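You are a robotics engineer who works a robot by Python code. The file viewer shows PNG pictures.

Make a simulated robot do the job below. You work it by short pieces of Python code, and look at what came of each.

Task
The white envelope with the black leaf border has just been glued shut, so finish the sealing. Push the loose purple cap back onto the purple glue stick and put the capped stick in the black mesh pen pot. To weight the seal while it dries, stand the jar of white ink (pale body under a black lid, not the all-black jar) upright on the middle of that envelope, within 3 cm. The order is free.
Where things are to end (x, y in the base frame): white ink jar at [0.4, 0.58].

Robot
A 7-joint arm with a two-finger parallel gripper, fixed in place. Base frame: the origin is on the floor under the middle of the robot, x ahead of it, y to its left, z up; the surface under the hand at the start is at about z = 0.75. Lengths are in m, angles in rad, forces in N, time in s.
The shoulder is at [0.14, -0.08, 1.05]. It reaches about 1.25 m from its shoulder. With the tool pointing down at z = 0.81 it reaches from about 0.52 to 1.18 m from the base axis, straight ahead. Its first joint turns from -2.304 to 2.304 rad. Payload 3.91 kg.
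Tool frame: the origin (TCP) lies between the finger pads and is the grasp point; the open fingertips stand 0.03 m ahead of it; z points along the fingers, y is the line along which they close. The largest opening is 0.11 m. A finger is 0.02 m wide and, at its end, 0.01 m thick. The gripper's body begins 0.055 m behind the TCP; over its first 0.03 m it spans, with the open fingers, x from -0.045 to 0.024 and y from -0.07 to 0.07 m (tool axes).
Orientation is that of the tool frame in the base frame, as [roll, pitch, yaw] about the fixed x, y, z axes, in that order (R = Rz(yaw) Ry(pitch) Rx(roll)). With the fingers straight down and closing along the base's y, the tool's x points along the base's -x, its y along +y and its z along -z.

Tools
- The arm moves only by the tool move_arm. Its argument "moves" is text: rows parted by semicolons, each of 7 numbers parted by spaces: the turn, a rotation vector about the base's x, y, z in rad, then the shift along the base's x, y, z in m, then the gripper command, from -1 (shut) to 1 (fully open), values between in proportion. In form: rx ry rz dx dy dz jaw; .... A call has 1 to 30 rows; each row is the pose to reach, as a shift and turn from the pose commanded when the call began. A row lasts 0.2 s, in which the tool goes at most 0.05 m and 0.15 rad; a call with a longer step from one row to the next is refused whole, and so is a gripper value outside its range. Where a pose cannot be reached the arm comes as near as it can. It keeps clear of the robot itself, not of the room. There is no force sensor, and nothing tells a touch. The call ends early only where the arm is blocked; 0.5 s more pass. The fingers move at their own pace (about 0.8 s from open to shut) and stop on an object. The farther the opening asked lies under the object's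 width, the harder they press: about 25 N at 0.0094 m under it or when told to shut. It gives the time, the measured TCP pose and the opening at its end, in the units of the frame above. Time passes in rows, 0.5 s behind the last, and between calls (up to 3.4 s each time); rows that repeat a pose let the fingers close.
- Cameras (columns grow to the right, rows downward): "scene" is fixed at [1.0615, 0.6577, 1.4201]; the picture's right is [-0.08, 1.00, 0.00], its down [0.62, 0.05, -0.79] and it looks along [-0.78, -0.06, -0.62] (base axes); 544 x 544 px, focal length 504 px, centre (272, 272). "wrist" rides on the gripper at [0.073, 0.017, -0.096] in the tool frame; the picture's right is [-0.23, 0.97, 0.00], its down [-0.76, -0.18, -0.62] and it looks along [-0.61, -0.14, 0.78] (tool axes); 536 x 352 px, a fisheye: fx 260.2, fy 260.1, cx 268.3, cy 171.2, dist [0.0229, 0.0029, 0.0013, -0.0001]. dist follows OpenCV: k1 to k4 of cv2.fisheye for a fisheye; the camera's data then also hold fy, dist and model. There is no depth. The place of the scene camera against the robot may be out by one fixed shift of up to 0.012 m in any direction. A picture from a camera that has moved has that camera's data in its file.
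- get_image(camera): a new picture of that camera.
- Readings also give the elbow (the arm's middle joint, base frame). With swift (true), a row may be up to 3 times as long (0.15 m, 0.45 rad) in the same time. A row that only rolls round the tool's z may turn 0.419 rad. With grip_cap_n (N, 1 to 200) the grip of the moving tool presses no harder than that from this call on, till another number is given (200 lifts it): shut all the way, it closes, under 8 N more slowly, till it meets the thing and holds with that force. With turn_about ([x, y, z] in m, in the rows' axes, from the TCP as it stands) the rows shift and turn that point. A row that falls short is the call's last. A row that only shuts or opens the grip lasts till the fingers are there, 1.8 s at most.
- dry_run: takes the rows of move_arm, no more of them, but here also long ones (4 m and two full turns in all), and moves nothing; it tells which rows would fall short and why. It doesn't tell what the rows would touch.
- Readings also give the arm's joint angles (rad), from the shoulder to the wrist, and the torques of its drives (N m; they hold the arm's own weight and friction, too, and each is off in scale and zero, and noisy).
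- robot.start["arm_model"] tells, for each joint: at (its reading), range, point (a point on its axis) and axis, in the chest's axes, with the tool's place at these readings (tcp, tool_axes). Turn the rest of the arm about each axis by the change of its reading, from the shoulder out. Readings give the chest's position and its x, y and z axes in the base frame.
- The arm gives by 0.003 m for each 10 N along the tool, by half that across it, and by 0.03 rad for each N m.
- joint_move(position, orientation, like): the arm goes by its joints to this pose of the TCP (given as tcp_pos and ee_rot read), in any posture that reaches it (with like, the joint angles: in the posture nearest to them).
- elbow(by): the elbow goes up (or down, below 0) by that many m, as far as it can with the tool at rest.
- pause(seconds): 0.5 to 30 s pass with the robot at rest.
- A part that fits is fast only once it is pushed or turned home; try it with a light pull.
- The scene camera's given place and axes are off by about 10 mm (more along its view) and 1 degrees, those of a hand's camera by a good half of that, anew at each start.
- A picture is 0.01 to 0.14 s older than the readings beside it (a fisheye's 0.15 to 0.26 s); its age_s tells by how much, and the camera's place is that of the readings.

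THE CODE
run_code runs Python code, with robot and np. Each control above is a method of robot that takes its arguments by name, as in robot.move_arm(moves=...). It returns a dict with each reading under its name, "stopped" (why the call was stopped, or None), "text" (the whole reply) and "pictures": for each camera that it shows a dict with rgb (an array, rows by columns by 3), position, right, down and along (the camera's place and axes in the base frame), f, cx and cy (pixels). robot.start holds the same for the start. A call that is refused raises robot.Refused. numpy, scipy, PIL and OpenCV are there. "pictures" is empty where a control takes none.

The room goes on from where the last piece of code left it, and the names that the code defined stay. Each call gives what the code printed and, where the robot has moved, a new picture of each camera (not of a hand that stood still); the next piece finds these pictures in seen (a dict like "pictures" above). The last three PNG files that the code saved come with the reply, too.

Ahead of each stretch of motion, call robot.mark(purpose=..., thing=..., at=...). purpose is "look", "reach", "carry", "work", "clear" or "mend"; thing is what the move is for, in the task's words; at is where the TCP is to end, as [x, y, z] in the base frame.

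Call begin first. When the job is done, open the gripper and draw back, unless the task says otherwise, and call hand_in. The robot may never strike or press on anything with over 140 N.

Request:
begin()

```text
The code runs in /workdir/runs/start0.
time_s: 0.0
tcp_pos: [0.1266, 0.7368, 1.1278]
ee_rot: [3.141, -0.002, -3.142]
gripper_width: 0.11
joint angles: [-1.581, 0.586, 0.005, 1.36, -0.003, 1.194, 1.588]
joint torques: [0.23, -44.01, -2.52, -17.61, 0.15, 0.03, -0.14]
elbow: [0.1351, 0.2558, 1.4751]
chest position: [0.1396, 0.001, 1.0504]
chest axes: [[1.0, 0.0, 0.0], [0.0, 1.0, 0.0], [0.0, 0.0, 1.0]]
at 0 s; pictures: scene, wrist
```

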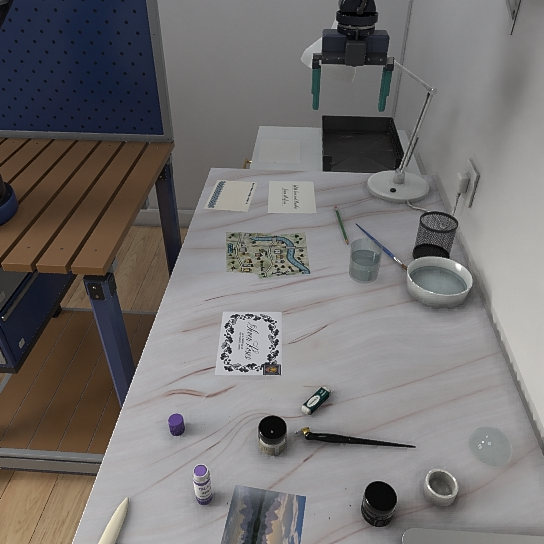

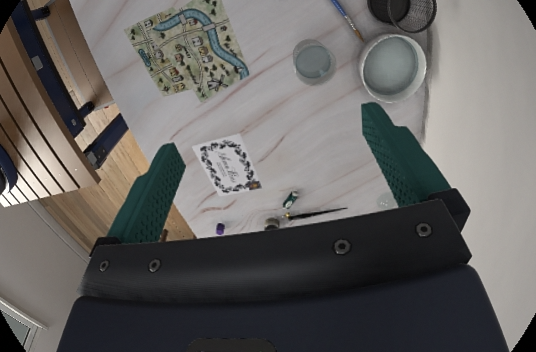

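```python
import cv2, json
from PIL import Image
st=robot.start
for k,v in st.items():
    if k=='pictures':
        for c,p in v.items():
            print(c,{a:(b if a!='rgb' else b.shape) for a,b in p.items()})
    else: print(k,v)
def crop(p,box,s,name):
    im=Image.fromarray(p['rgb']).crop(box)
    im=im.resize((im.width*s,im.height*s),Image.BICUBIC); im.save(name)
sc=st['pictures']['scene']
crop(sc,(140,380,340,530),6,'a.png')
crop(sc,(330,170,500,330),6,'b.png')
crop(sc,(330,410,530,544),5,'c.png')
```

```text
stopped None
text time_s: 0.0
tcp_pos: [0.1266, 0.7368, 1.1278]
ee_rot: [3.141, -0.002, -3.142]
gripper_width: 0.11
joint angles: [-1.581, 0.586, 0.005, 1.36, -0.003, 1.194, 1.588]
joint torques: [0.23, -44.01, -2.52, -17.61, 0.15, 0.03, -0.14]
elbow: [0.1351, 0.2558, 1.4751]
chest position: [0.1396, 0.001, 1.0504]
chest axes: [[1.0, 0.0, 0.0], [0.0, 1.0, 0.0], [0.0, 0.0, 1.0]]
time_s 0.0
tcp_pos [0.1266, 0.7368, 1.1278]
ee_rot [3.141, -0.002, -3.142]
gripper_width 0.11
joint angles [-1.581, 0.586, 0.005, 1.36, -0.003, 1.194, 1.588]
joint torques [0.23, -44.01, -2.52, -17.61, 0.15, 0.03, -0.14]
elbow [0.1351, 0.2558, 1.4751]
chest position [0.1396, 0.001, 1.0504]
chest axes [[1.0, 0.0, 0.0], [0.0, 1.0, 0.0], [0.0, 0.0, 1.0]]
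scene {'position': array([1.0615, 0.6577, 1.4201]), 'right': array([-0.0785,  0.9969,  0.    ]), 'down': array([ 0.6154,  0.0484, -0.7867]), 'along': array([-0.7843, -0.0617, -0.6173]), 'f': 504.4, 'cx': 272.0, 'cy': 272.0, 'age_s': 0.101, 'rgb': (544, 544, 3)}
wrist {'position': array([0.0537, 0.7536, 1.2235]), 'right': array([2.275e-01, 9.738e-01, 7.000e-04]), 'down': array([ 0.7608, -0.1782,  0.624 ]), 'along': array([ 0.6078, -0.1415, -0.7814]), 'f': 260.2, 'cx': 268.3, 'cy': 171.2, 'fy': 260.1, 'dist': array([ 0.0229,  0.0029,  0.0013, -0.0001]), 'model': 'fisheye', 'age_s': 0.172, 'rgb': (352, 536, 3)}
arm_model {'at': [-1.58179, 0.58695, 0.00576, 1.36014, -0.00349, 1.1945, 1.58773], 'range': [[-2.25147, 2.25147], [-1.46608, 2.05949], [-2.56563, 2.56563], [0.03491, 2.56563], [-2.86234, 2.86234], [-2.00713, 2.00713], [-3.00197, 3.00197]], 'point': [[0.0, -0.08, -0.1698], [0.0, -0.08, 0.0002], [-0.001, 0.0098, 0.1353], [-0.004, 0.2565, 0.4258], [-0.0067, 0.4214, 0.4086], [-0.012, 0.7371, 0.2839], [-0.012, 0.7371, 0.2139]], 'axis': [[0.0, 0.0, -1.0], [-0.9999, -0.011, 0.0], [-0.0061, 0.5537, 0.8327], [-0.9999, -0.0158, 0.0032], [-0.0159, 0.93, -0.3673], [-0.9999, -0.0171, -0.0001], [0.0001, 0.0002, -1.0]], 'slides': [False, False, False, False, False, False, False], 'tcp': [-0.012, 0.7371, 0.0789], 'tool_axes': [[-1.0, -0.0001, -0.0001], [-0.0001, 1.0, 0.0002], [0.0001, 0.0002, -1.0]]}
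at 0 s; pictures: a.png, b.png, c.png
```

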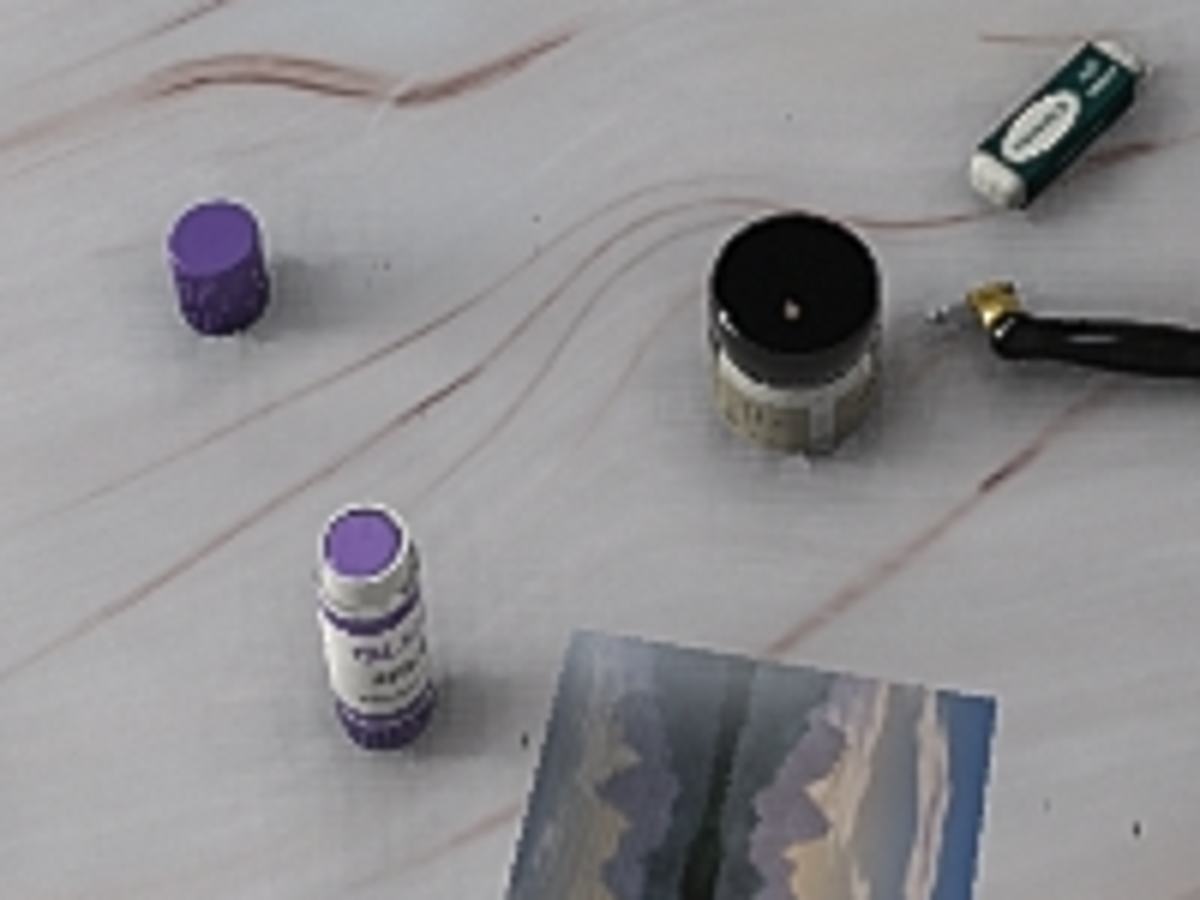

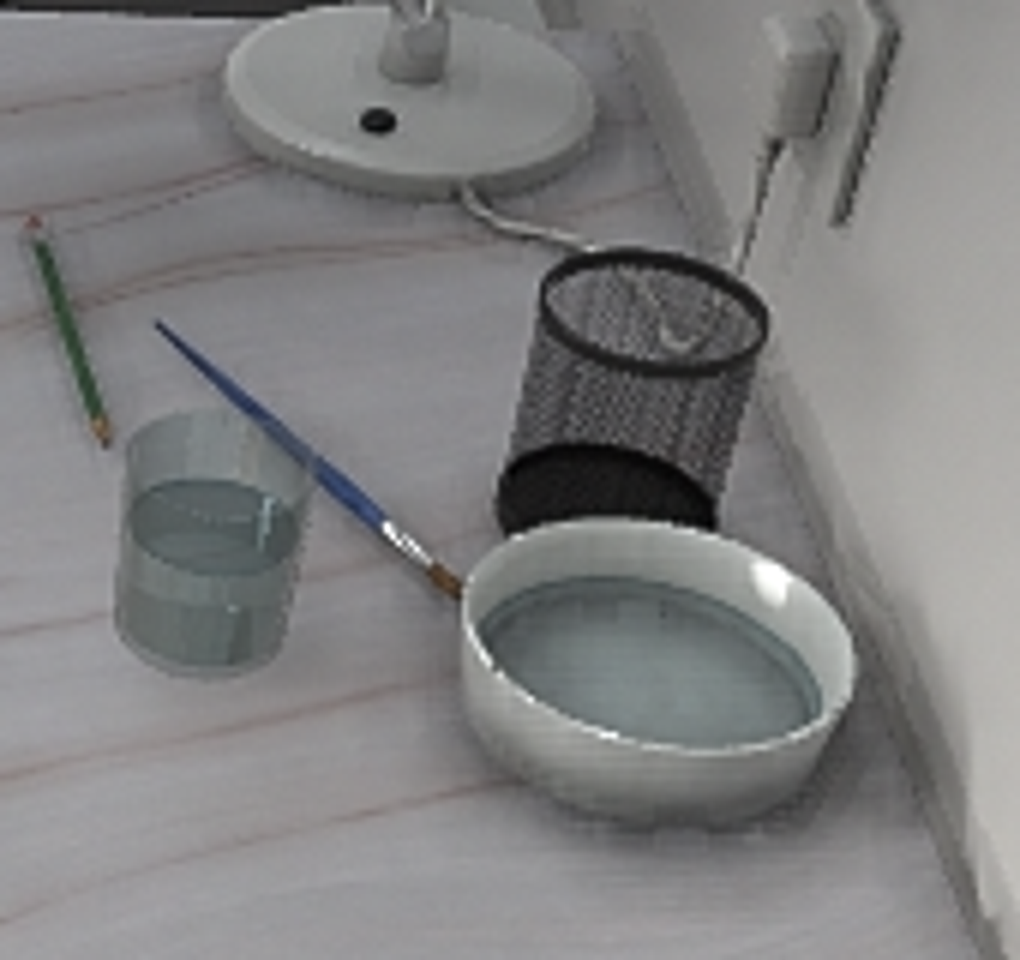

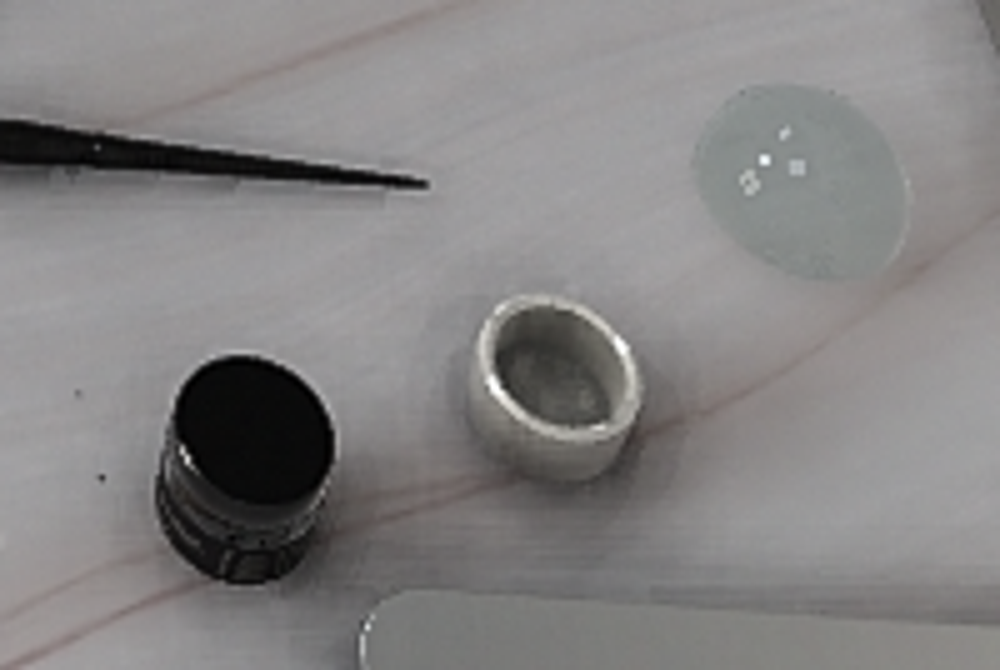

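```python
from scipy.spatial.transform import Rotation as Rot
def ray(p,u,v):
    if p.get('model')=='fisheye':
        x=(u-p['cx'])/p['f']; y=(v-p['cy'])/p['fy']
        td=np.hypot(x,y); t=td; k=p['dist']
        for i in range(20):
            t=td/(1+k[0]*t**2+k[1]*t**4+k[2]*t**6+k[3]*t**8)
        d=np.array([np.sin(t)*x/max(td,1e-9),np.sin(t)*y/max(td,1e-9),np.cos(t)])
    else:
        d=np.array([(u-p['cx'])/p['f'],(v-p['cy'])/p['f'],1.])
    w=d[0]*np.array(p['right'])+d[1]*np.array(p['down'])+d[2]*np.array(p['along'])
    return np.array(p['position']),w/np.linalg.norm(w)
def onz(p,u,v,z):
    o,d=ray(p,u,v); return o+d*(z-o[2])/d[2]
def proj(p,X):
    X=np.atleast_2d(X)-p['position']
    x=X@p['right'];y=X@p['down'];z=X@p['along']
    if p.get('model')=='fisheye':
        r=np.hypot(x,y);t=np.arctan2(r,z);k=p['dist']
        td=t*(1+k[0]*t**2+k[1]*t**4+k[2]*t**6+k[3]*t**8)
        return np.c_[p['cx']+p['f']*td*x/r,p['cy']+p['fy']*td*y/r]
    return np.c_[p['cx']+p['f']*x/z,p['cy']+p['f']*y/z]
def tri(obs):
    A=np.zeros((3,3));b=np.zeros(3)
    for p,u,v in obs:
        o,d=ray(p,u,v);M=np.eye(3)-np.outer(d,d);A+=M;b+=M@o
    X=np.linalg.solve(A,b)
    return X,[ (proj(p,X)[0]-[u,v]).round(1) for p,u,v in obs]
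np.set_printoptions(precision=4,suppress=True)
w0=st['pictures']['wrist']
for n,(u,v,z) in dict(capb=(177.5,429.5,.75),capt=(176,420,.776),glueb=(204.5,497,.75),gluet=(200.6,470.5,.82),jarb=(272.5,444,.75),jart=(272.5,427,.8),env=(249,342,.75),potb=(431.5,253,.75),pott=(439,222,.85)).items():
    print(n,onz(sc,u,v,z))
for c in [(222,312),(282,312),(281,376),(215,375)]: print(onz(sc,*c,.75))
for c in [(192,146),(244,133),(262,190),(217,197)]: print(onz(w0,*c,.75))
crop(w0,(170,110,410,250),5,'a.png')
crop(w0,(280,0,480,120),5,'b.png')
crop(sc,(190,290,320,390),8,'c.png')
```

```text
capb [0.6131 0.4765 0.75  ]
capt [0.6144 0.4775 0.776 ]
glueb [0.716  0.5376 0.75  ]
gluet [0.7177 0.5387 0.82  ]
jarb [0.6268 0.6242 0.75  ]
jart [0.6318 0.6246 0.8   ]
env [0.4201 0.5651 0.75  ]
potb [0.1124 0.9447 0.75  ]
pott [0.1405 0.9363 0.85  ]
[0.344  0.5032 0.75  ]
[0.3348 0.6201 0.75  ]
[0.4952 0.6285 0.75  ]
[0.5018 0.516  0.75  ]
[0.3135 0.5191 0.75  ]
[0.3103 0.6415 0.75  ]
[0.4765 0.6391 0.75  ]
[0.4746 0.5201 0.75  ]
at 0 s; pictures: a.png, b.png, c.png
```

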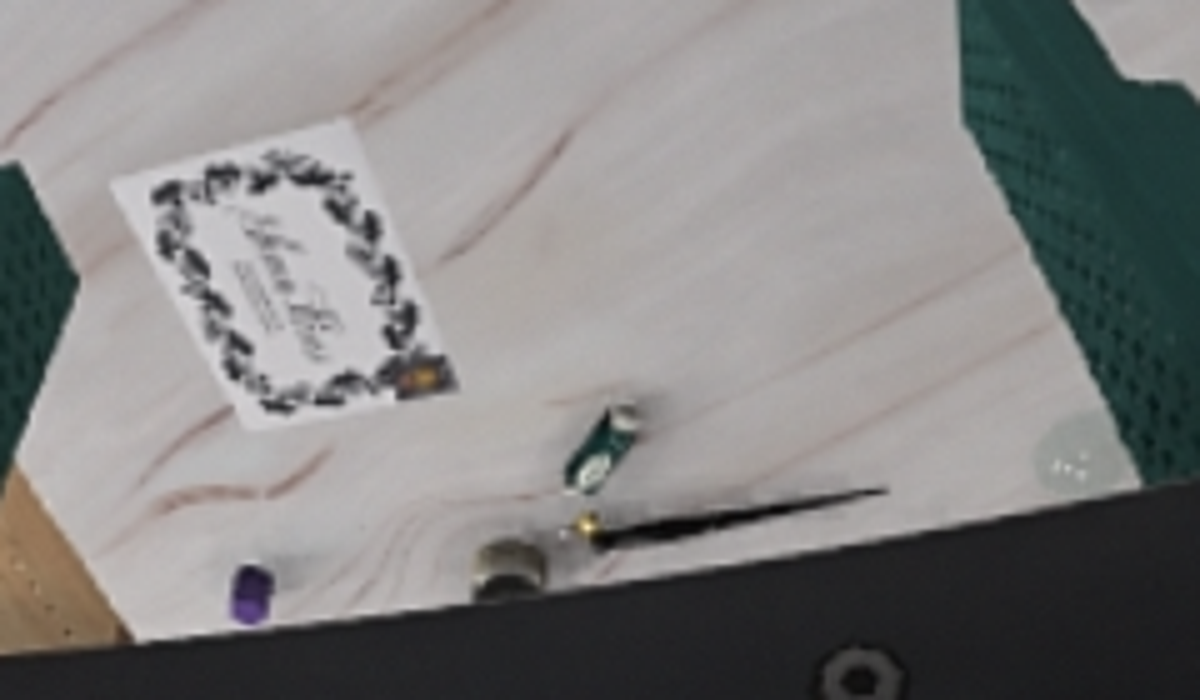

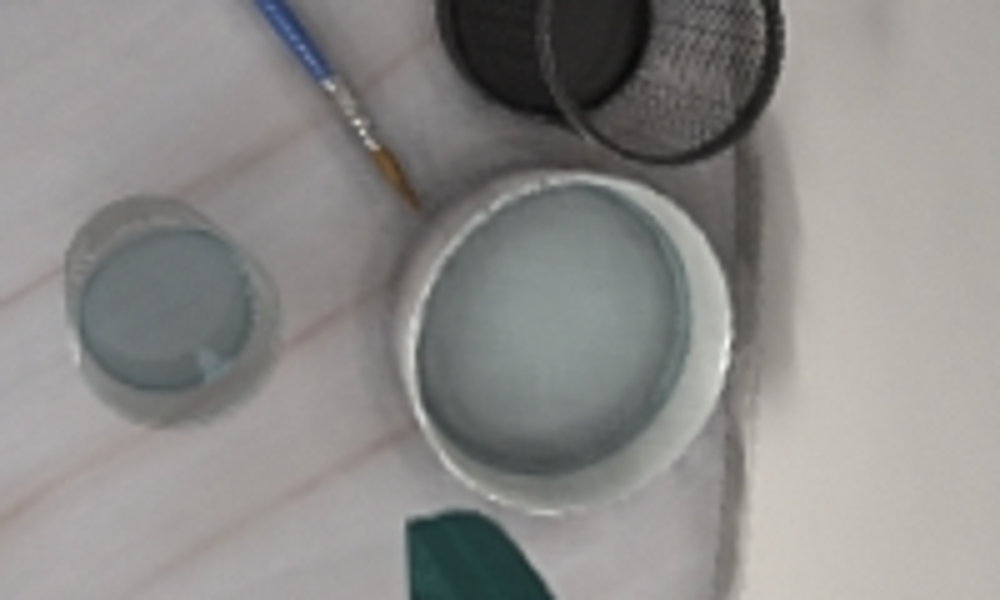

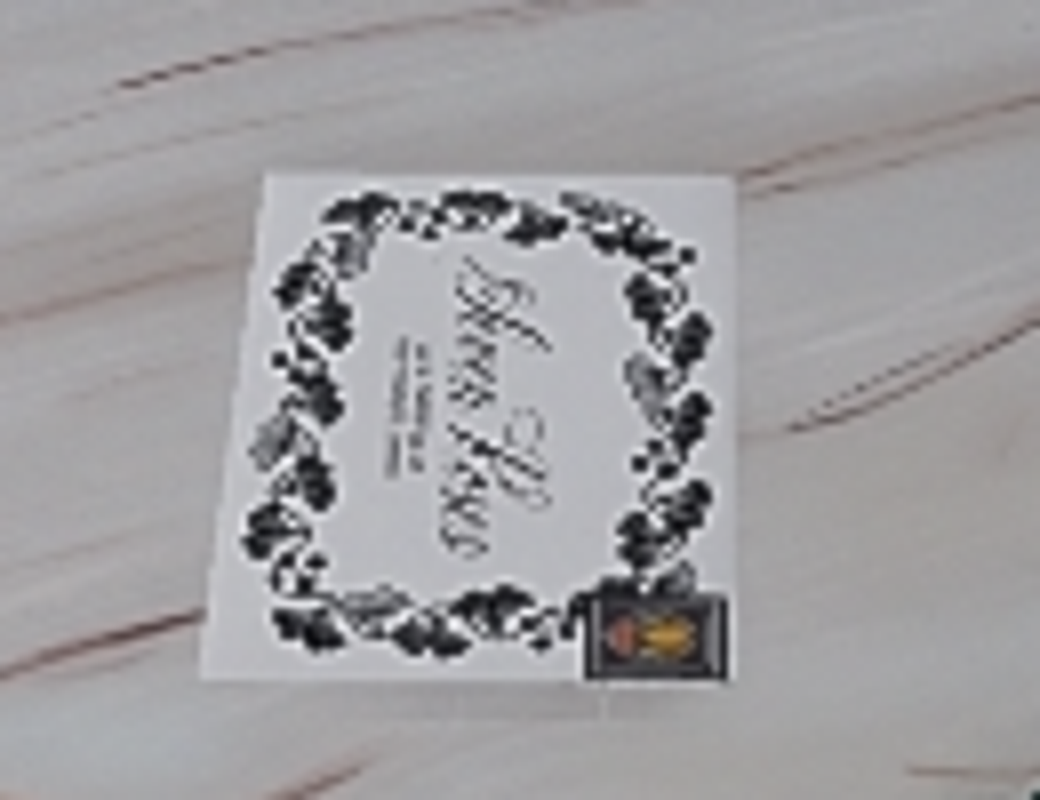

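```python
R0=Rot.from_matrix(np.diag([-1.,1,-1]))
S=dict(p=np.array(st['tcp_pos']),R=R0,jaw=1.0)
LOG=[dict(r=st,pics=st['pictures'],p=S['p'].copy(),R=R0)]
def jw(w): return float(np.clip(w/0.055-1,-1,1))
def Ry_(yaw): return Rot.from_rotvec([0,0,yaw])*R0
def path(pts,R=None,jaw=None,vmax=0.04,n=None,jspan=(0,1),rspan=(0,1),rad=0.04):
    P=[S['p']]+[np.array(q,float) for q in pts]
    # polyline with rounded corners
    C=[P[0]]
    for i in range(1,len(P)-1):
        a,b,c=P[i-1:i+2]
        r1=min(rad,np.linalg.norm(a-b)*.5);r2=min(rad,np.linalg.norm(c-b)*.5)
        A=b+(a-b)/np.linalg.norm(a-b)*r1;B=b+(c-b)/np.linalg.norm(c-b)*r2
        for t in np.linspace(0,1,15): C.append((1-t)**2*A+2*t*(1-t)*b+t*t*B)
    C.append(P[-1]);C=np.array(C)
    s=np.r_[0,np.cumsum(np.linalg.norm(np.diff(C,axis=0),axis=1))]
    R=S['R'] if R is None else R
    rv=(R*S['R'].inv()).as_rotvec()
    jaw=S['jaw'] if jaw is None else jaw
    if n is None: n=int(max(3,np.ceil(s[-1]/vmax*1.35),np.ceil(np.linalg.norm(rv)/0.13*1.35/(rspan[1]-rspan[0]))))
    tt=np.linspace(0,1,1001);v=np.clip(np.minimum(tt,1-tt)/0.25,0,1);v=np.sin(v*np.pi/2)**2;u=np.cumsum(v);u/=u[-1]
    rows=[]
    for k in range(1,n+1):
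        f=np.interp(k/n,tt,u)
        q=np.array([np.interp(f*s[-1],s,C[:,j]) for j in range(3)])
        fr=np.clip((f-rspan[0])/(rspan[1]-rspan[0]),0,1);fj=np.clip((f-jspan[0])/(jspan[1]-jspan[0]),0,1)
        rows.append(np.r_[rv*fr,q-S['p'],S['jaw']+(jaw-S['jaw'])*fj])
    return np.array(rows)
def txt(rows): return '; '.join(' '.join('%.5f'%x for x in r) for r in rows)
def run(rows,**kw):
    r=robot.move_arm(moves=txt(rows),**kw)
    l=rows[-1];S['p']=S['p']+l[3:6];S['R']=Rot.from_rotvec(l[:3])*S['R'];S['jaw']=l[6]
    LOG.append(dict(r=r,pics=r['pictures'],p=S['p'].copy(),R=S['R']))
    print(len(LOG)-1,'stopped',r['stopped'],'cmd',S['p'],'tcp',r['tcp_pos'],r['ee_rot'],'w',r['gripper_width'],'t',r['time_s'],'\n  q',r['joint angles'],'\n  tq',r['joint torques'],list(r['pictures']))
    return r
rows=path([(0.60,0.635,0.89)],jaw=jw(0.08),vmax=0.045)
print(len(rows),robot.dry_run(moves=txt(rows))['text'])
robot.mark(purpose='reach',thing='jar of white ink',at=[0.60,0.635,0.89])
r=run(rows)
print(r['text'])
```

```text
17 every row is in reach
1 stopped None cmd [0.6   0.635 0.89 ] tcp [0.6022, 0.6345, 0.8895] [3.14, -0.004, -3.14] w 0.0799 t 4.5 
  q [-1.005, 0.846, -0.016, 1.405, 0.017, 0.89, 0.983] 
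  tq [0.24, -50.46, -2.99, -15.58, 0.13, 0.07, -0.17] []
time_s: 4.5
tcp_pos: [0.6022, 0.6345, 0.8895]
ee_rot: [3.14, -0.004, -3.14]
gripper_width: 0.0799
joint angles: [-1.005, 0.846, -0.016, 1.405, 0.017, 0.89, 0.983]
joint torques: [0.24, -50.46, -2.99, -15.58, 0.13, 0.07, -0.17]
elbow: [0.3731, 0.2876, 1.3737]
joints allow a turn about the tool's z of: [2.618, -4.538]
chest position: [0.1396, 0.001, 1.0504]
chest axes: [[1.0, 0.0, -0.0001], [0.0, 1.0, 0.0], [0.0001, 0.0, 1.0]]
at 5 s; pictures: scene, wrist
```

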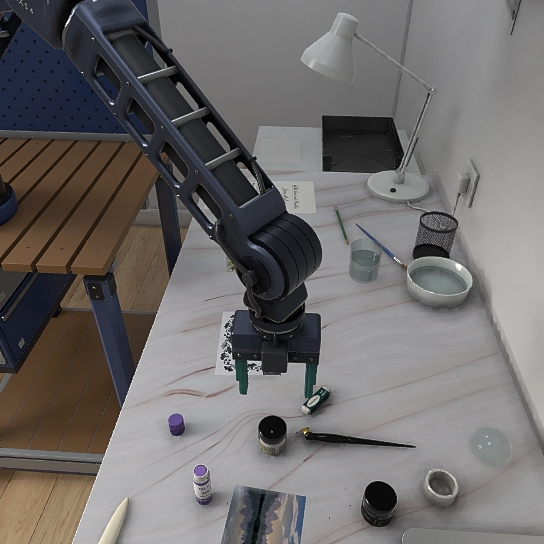

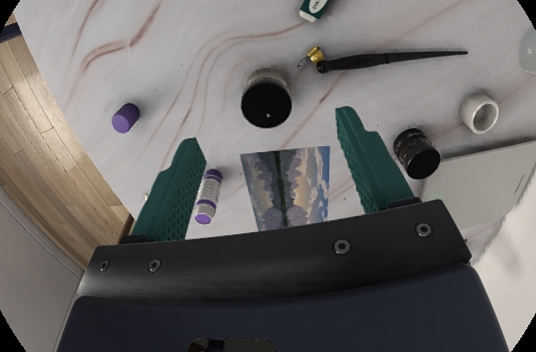

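```python
LOG[-1]['pics']=dict(seen)
w1=seen['wrist'];s1=seen['scene']
print({k:v for k,v in w1.items() if k!='rgb'})
def gridcrop(p,box,s,name,step=10,pts=None,gamma=1.0,curves=None):
    a=p['rgb'] if isinstance(p,dict) else p
    a=(255*(a/255.)**gamma).astype(np.uint8)
    im=np.array(Image.fromarray(a).crop(box).resize(((box[2]-box[0])*s,(box[3]-box[1])*s),Image.BICUBIC))
    f=lambda u,v:(int(round((u-box[0]+.5)*s-.5)),int(round((v-box[1]+.5)*s-.5)))
    for u in range(-(-box[0]//step)*step,box[2],step):
        x,_=f(u,0);cv2.line(im,(x,0),(x,8),(255,255,0),1);cv2.putText(im,str(u),(x-12,20),0,.4,(255,0,0),1)
    for v in range(-(-box[1]//step)*step,box[3],step):
        _,y=f(0,v);cv2.line(im,(0,y),(8,y),(255,255,0),1);cv2.putText(im,str(v),(10,y+4),0,.4,(255,0,0),1)
    if pts is not None:
        for u,v in pts: cv2.drawMarker(im,f(u,v),(255,0,0),0,9,1)
    if curves is not None:
        for c in curves:
            for u,v in c: cv2.circle(im,f(u,v),1,(0,255,0),-1)
    if name: Image.fromarray(im).save(name)
    return im
gridcrop(w1,(100,40,400,240),4,'a.png',20,gamma=.8)
gridcrop(s1,(220,330,340,470),8,'b.png',gamma=.8)
def ortho(p,x0,x1,y0,y1,z=.75,res=.001):
    xs=np.arange(x0,x1,res);ys=np.arange(y0,y1,res)
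    Y,X=np.meshgrid(ys,xs)
    uv=proj(p,np.c_[X.ravel(),Y.ravel(),np.full(X.size,z)]).astype(np.float32)
    return cv2.remap(p['rgb'],uv[:,0].reshape(X.shape),uv[:,1].reshape(X.shape),cv2.INTER_CUBIC)
Image.fromarray(np.hstack([ortho(p,.1,.9,.38,1.0) for p in (sc,w0,w1)])).save('c.png')
```

```text
{'position': array([0.5297, 0.6512, 0.9865]), 'right': array([0.226 , 0.9741, 0.0013]), 'down': array([ 0.7624, -0.1778,  0.6221]), 'along': array([ 0.6063, -0.1396, -0.7829]), 'f': 260.2, 'cx': 268.3, 'cy': 171.2, 'fy': 260.1, 'dist': array([ 0.0229,  0.0029,  0.0013, -0.0001]), 'model': 'fisheye', 'age_s': 0.157}
at 5 s; pictures: a.png, b.png, c.png
```

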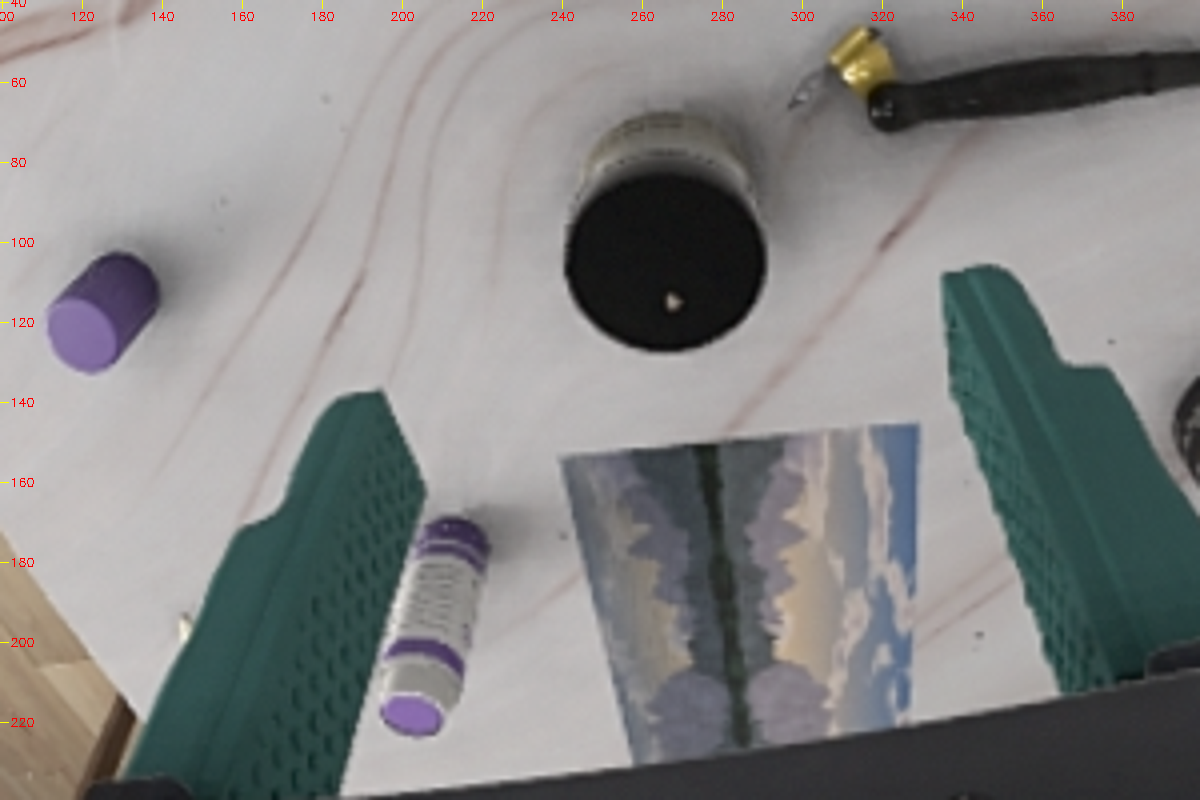

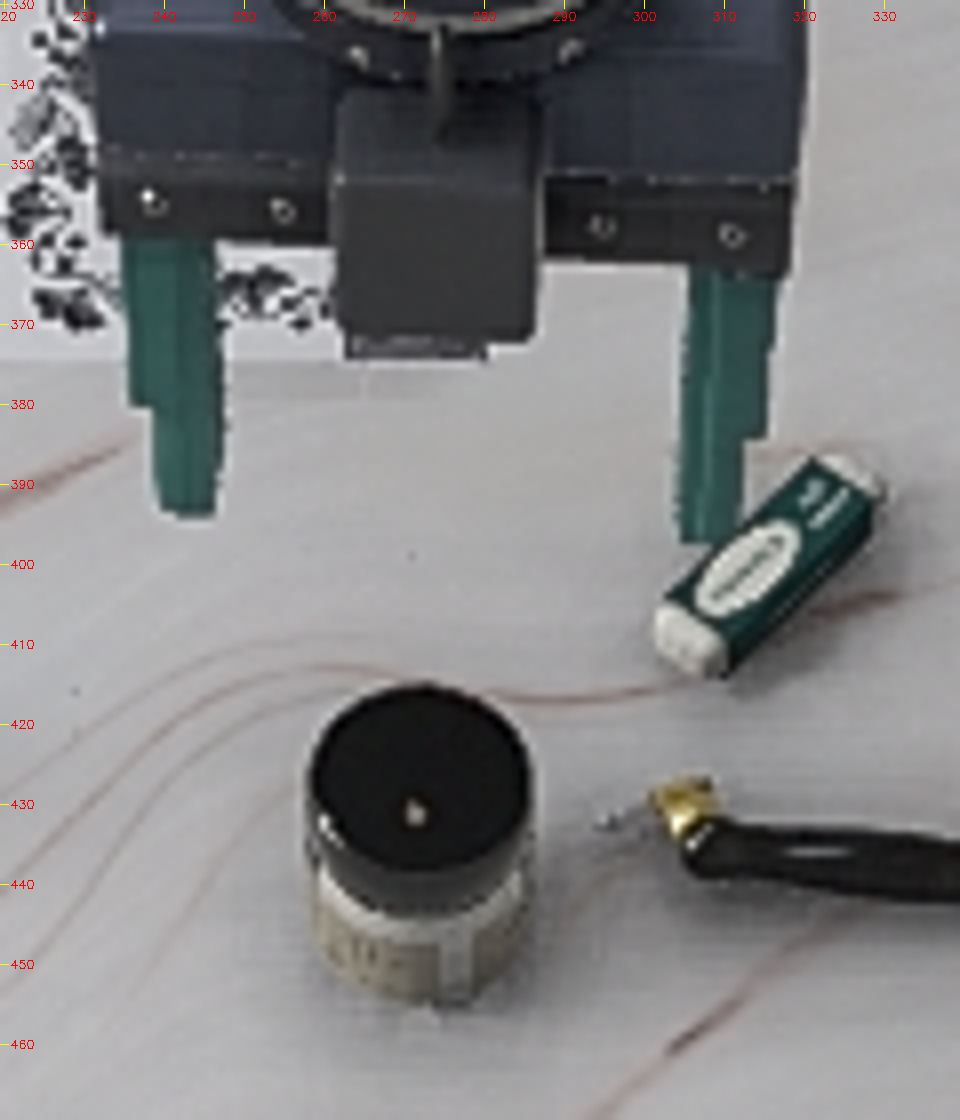

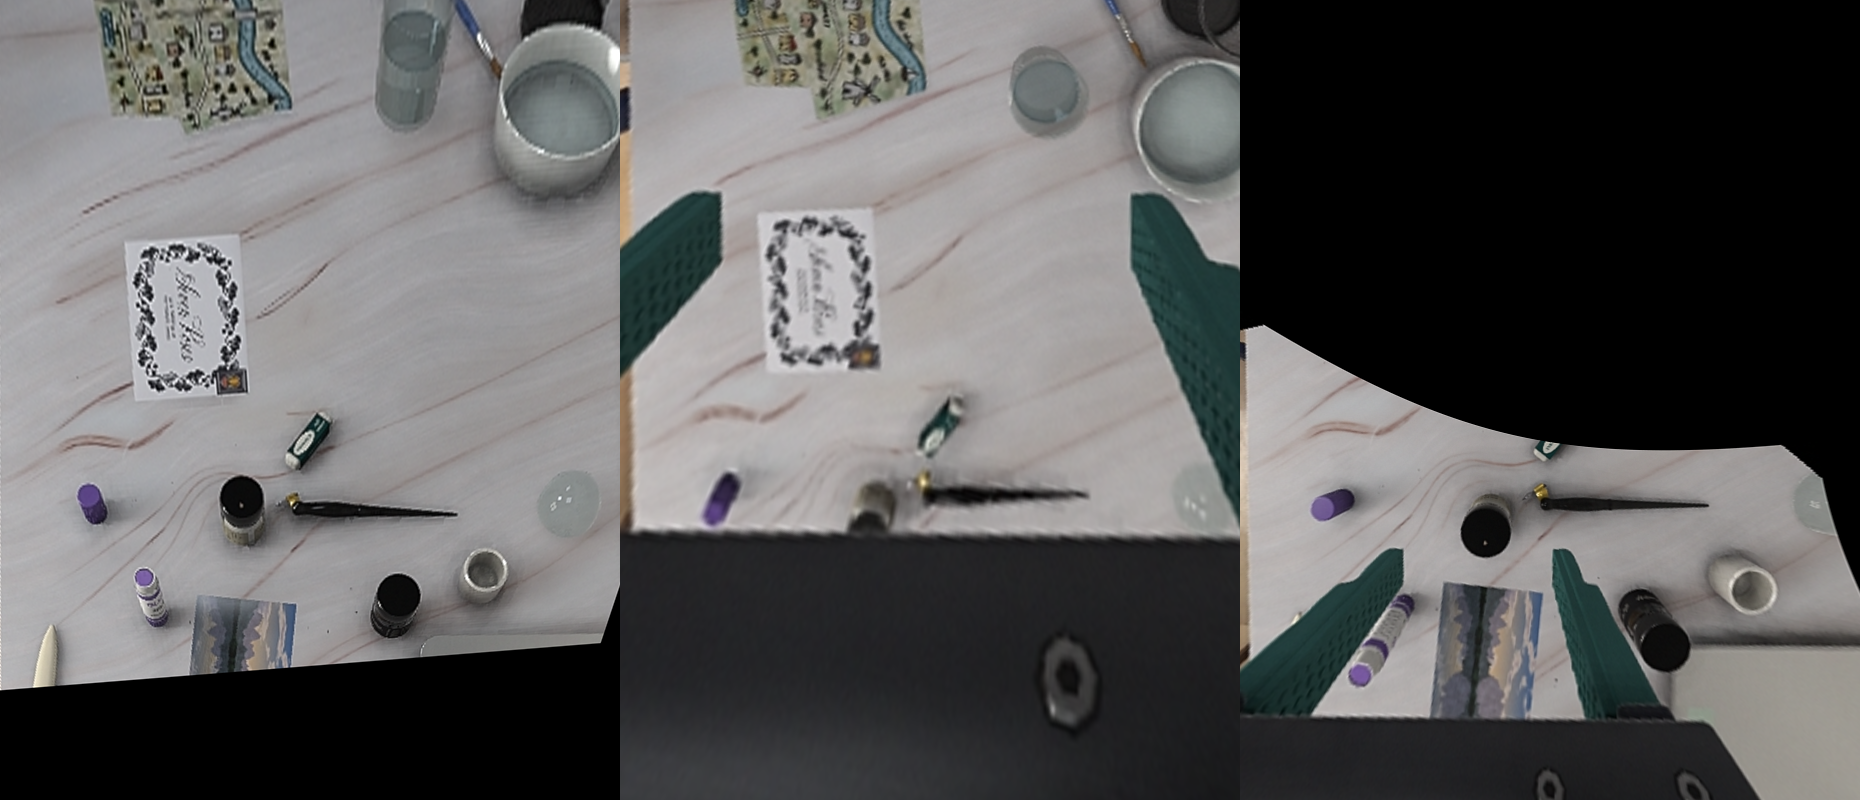

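```python
def toolpose(i):
    r=LOG[i]['r'];return np.array(r['tcp_pos']),Rot.from_euler('xyz',r['ee_rot']).as_matrix()
for i in (0,1):
    p,R=toolpose(i);w=LOG[i]['pics']['wrist']
    print(R.T@(w['position']-p),R.T@w['right'],R.T@w['down'],R.T@w['along'])
def tips(i):
    p,R=toolpose(i);g=LOG[i]['r']['gripper_width']/2
    return np.array([p+R@[x,s*(g+t),.03] for s in(-1,1) for t in (0,.01) for x in(-.01,.01)])
a=gridcrop(w1,(170,120,220,180),10,None,pts=proj(w1,tips(1)),gamma=.7)
b=gridcrop(w1,(320,90,370,150),10,None,pts=proj(w1,tips(1)),gamma=.7)
c=gridcrop(w0,(150,130,200,190),10,None,pts=proj(w0,tips(0)),gamma=.7)
d=gridcrop(w0,(345,90,395,150),10,None,pts=proj(w0,tips(0)),gamma=.7)
Image.fromarray(np.vstack([np.hstack([a,b]),np.hstack([c,d])])).save('a.png')
gridcrop(sc,(295,20,405,125),9,'b.png',pts=proj(sc,tips(0)),gamma=.7)
gridcrop(s1,(220,340,330,410),10,'c.png',pts=proj(s1,tips(1)),gamma=.7)
```

```text
[ 0.0731  0.0168 -0.0955] [-0.2271  0.9739 -0.0006] [-0.7596 -0.1775 -0.6256] [-0.6094 -0.1417  0.7801]
[ 0.0729  0.017  -0.0967] [-0.2275  0.9737 -0.0007] [-0.7596 -0.178  -0.6254] [-0.6092 -0.1418  0.7802]
at 5 s; pictures: a.png, b.png, c.png
```

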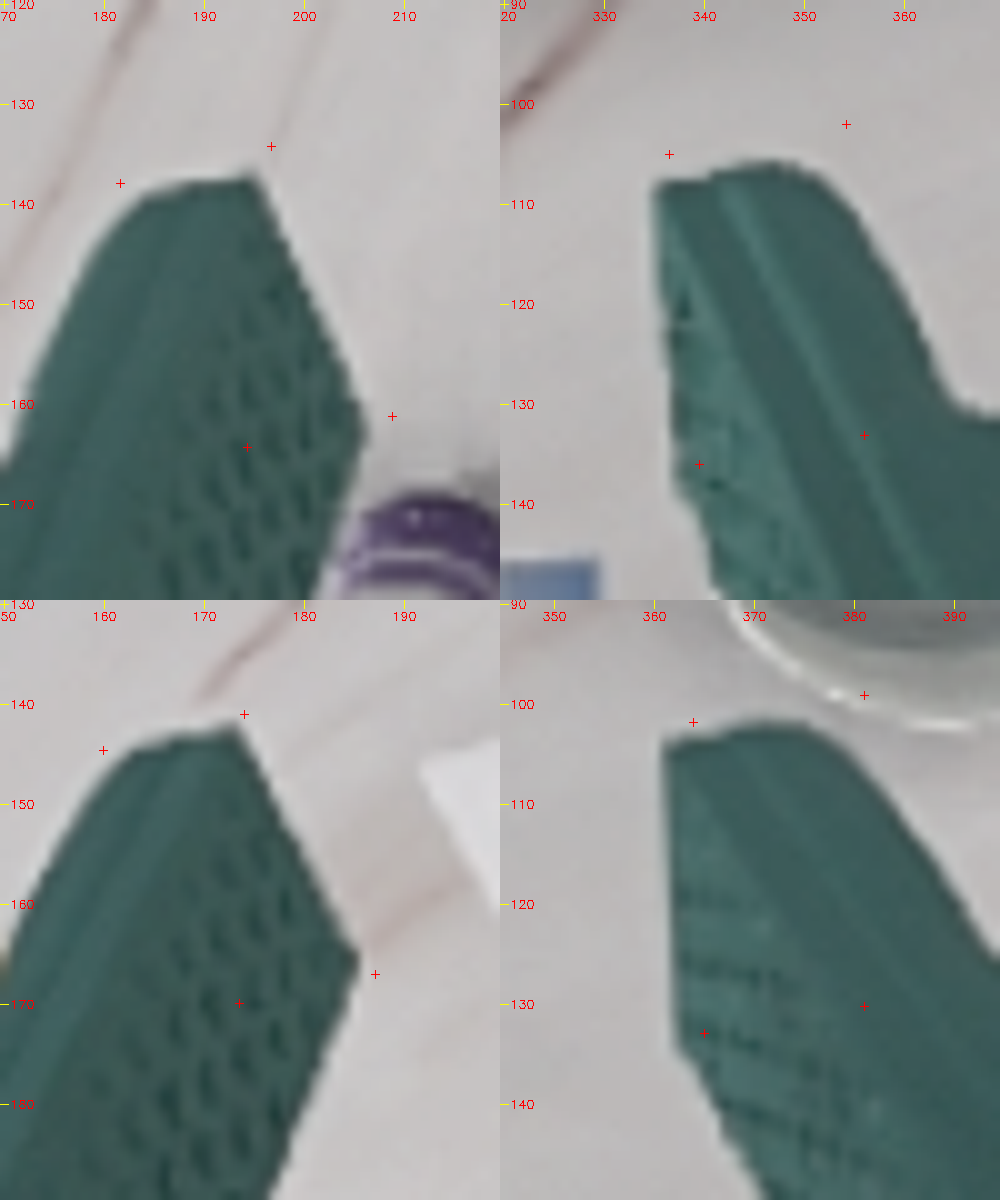

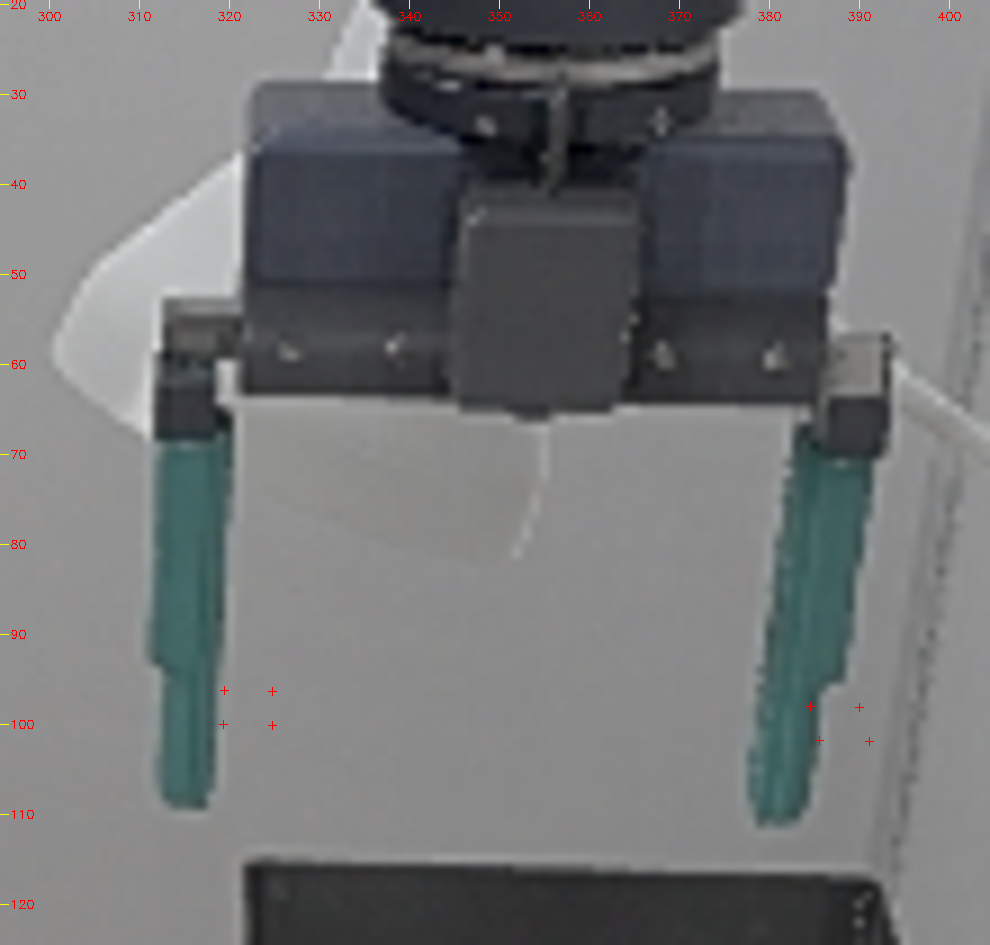

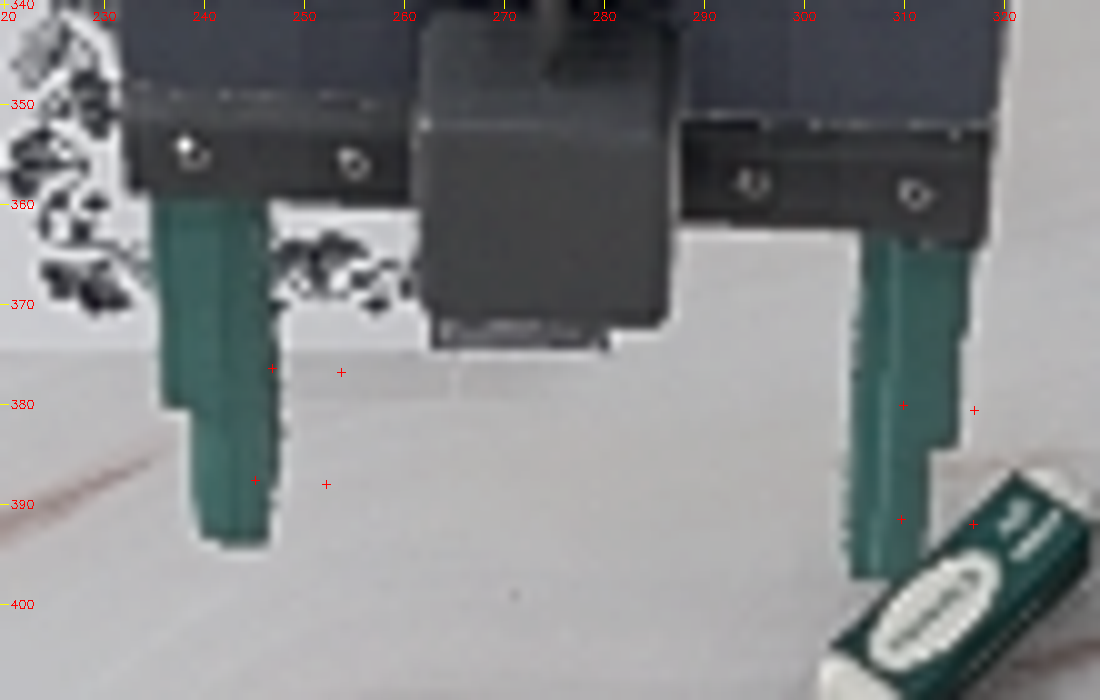

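```python
from scipy.optimize import least_squares
CM=np.mean([ (lambda p,R,w: np.c_[R.T@w['right'],R.T@w['down'],R.T@w['along']])(*toolpose(i),LOG[i]['pics']['wrist']) for i in (0,1)],axis=0)
CM=Rot.from_matrix(CM).as_matrix();CT=np.array([.073,.017,-.096])
SM=Rot.from_matrix(np.c_[sc['right'],sc['down'],sc['along']]).as_matrix()
NP=30
X=np.zeros(15+6*NP)   # scene 6, wrist 6, dz table, da, dzt, poses
def tp(i,x=None):
    x=X if x is None else x
    p,R=toolpose(i);d=x[15+6*i:21+6*i]
    return p+d[:3],Rot.from_rotvec(d[3:]).as_matrix()@R
def cam(k,x=None):
    x=X if x is None else x
    c,i=k
    q=dict(LOG[i]['pics']['scene' if c=='s' else 'wrist'])
    if c=='s':
        M=Rot.from_rotvec(x[3:6]).as_matrix()@SM;o=sc['position']+x[:3]
        q['cx']=q['cx']-.5;q['cy']=q['cy']-.5
    else:
        p,R=tp(i,x);M=R@Rot.from_rotvec(x[9:12]).as_matrix()@CM;o=p+R@(CT+x[6:9])
    q.update(position=o,right=M[:,0],down=M[:,1],along=M[:,2]);return q
def rays(p,uv):
    uv=np.atleast_2d(uv).astype(float)
    if p.get('model')=='fisheye':
        x=(uv[:,0]-p['cx'])/p['f'];y=(uv[:,1]-p['cy'])/p['fy'];td=np.hypot(x,y)+1e-12;t=td.copy();k=p['dist']
        for i in range(8): t=td/(1+k[0]*t**2+k[1]*t**4+k[2]*t**6+k[3]*t**8)
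        d=np.c_[np.sin(t)*x/td,np.sin(t)*y/td,np.cos(t)]
    else: d=np.c_[(uv[:,0]-p['cx'])/p['f'],(uv[:,1]-p['cy'])/p['f'],np.ones(len(uv))]
    w=d@np.array([p['right'],p['down'],p['along']]);return w/np.linalg.norm(w,axis=1)[:,None]
def onzs(p,uv,z):
    d=rays(p,uv);return p['position']+d*((z-p['position'][2])/d[:,2])[:,None]
TIP=[(('w',1),1,-1,195.2,137.0),(('w',1),-1,-1,206.3,162.8),(('w',1),1,1,334.7,108.0),(('w',1),-1,1,337,138.2),
(('w',0),1,-1,173.3,141.8),(('w',0),-1,-1,185.6,165.5),(('w',0),1,1,360.7,104),(('w',0),-1,1,362.3,134),
(('s',0),-1,-1,318.2,109.3),(('s',0),-1,1,378.2,111.2),(('s',1),-1,-1,246.4,394.2),(('s',1),-1,1,304.5,397.4)]
PL={ (('s',0),('w',1)):np.array([[229,416,155.5,90],[235.3,485,239.3,153.5],[305.7,495.7,329.3,145.3],[227,503,240.3,173.3]]),
     (('s',0),('w',0)):np.array([[222.5,311.3,191.5,146.2],[281.6,311.7,239.8,133.2],[281.2,375.3,261.8,187.5],[214.3,374.7,218.5,195.7]])}
def resid(x,show=False):
    out=[x[:3]/.012,x[3:6]/.015,x[6:9]/.004,x[9:12]/.008,[x[12]/.01,x[13]/.001,x[14]/.0007],(x[15:].reshape(-1,6)/np.array([.0006]*3+[.0012]*3)).ravel()]
    cs={}
    def C(k):
        if k not in cs: cs[k]=cam(k,x)
        return cs[k]
    for k,sx,sy,u,v in TIP:
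        p,R=tp(k[1],x);g=LOG[k[1]]['r']['gripper_width']/2
        e=proj(C(k),p+R@[sx*(.01+x[13]),sy*g,.03+x[14]])[0]-[u,v];out.append(e/.6)
        if show>1: print(k,e)
    for (a,b),m in PL.items():
        if len(m)==0: continue
        A=onzs(C(a),m[:,:2],.75+x[12]);B=onzs(C(b),m[:,2:4],.75+x[12])
        e=(A-B)[:,:2]
        if m.shape[1]>4:
            e2=np.einsum('nij,nj->ni',m[:,4:8].reshape(-1,2,2),e)
        else: e2=e/.0015
        out.append(e2.ravel())
        if show: print(a,b,len(m),'rms',np.sqrt((e2**2).mean()).round(2),'med mm',np.median(np.abs(e),axis=0)*1000)
    return np.concatenate(out)
def solve():
    global X
    used=sorted({k[1] for k,*_ in TIP}|{k[1] for ab in PL for k in ab if k[0]=='w'})
    idx=np.r_[np.arange(15),np.concatenate([15+6*i+np.arange(6) for i in used])]
    def f(z):
        x=X.copy();x[idx]=z;return resid(x)
    s=least_squares(f,X[idx],loss='soft_l1',f_scale=1.5,x_scale=.001)
    X[idx]=s.x;resid(X,1);sd=np.sqrt(np.diag(np.linalg.inv(s.jac.T@s.jac)))
    print('scene',X[:6],'\nwrist',X[6:12],'\ntable',.75+X[12],X[13:15],'\nsd',sd[:15])
solve()
def hp(im,s=6):
    g=im.astype(np.float32)[:,:,1];g=np.log(g+20);return cv2.GaussianBlur(g,(0,0),1.0)-cv2.GaussianBlur(g,(0,0),s)
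Image.fromarray(np.hstack([ortho(cam(k),.1,.9,.38,1.0,z=.75+X[12]) for k in (('s',0),('w',0),('w',1))])).save('c.png')
```

```text
('s', 0) ('w', 1) 4 rms 9.49 med mm [1.5657 0.7101]
('s', 0) ('w', 0) 4 rms 0.89 med mm [1.1073 0.7308]
scene [ 0.0038 -0.0012  0.0068  0.0055  0.0117 -0.01  ] 
wrist [ 0.0028  0.0026  0.0008  0.0098 -0.0143 -0.0013] 
table 0.7495732243740953 [-0.0003 -0.    ] 
sd [0.0022 0.0054 0.0081 0.0065 0.0081 0.004  0.0008 0.0007 0.0009 0.0038
 0.0057 0.0028 0.0023 0.0002 0.0007]
at 5 s; pictures: c.png
```

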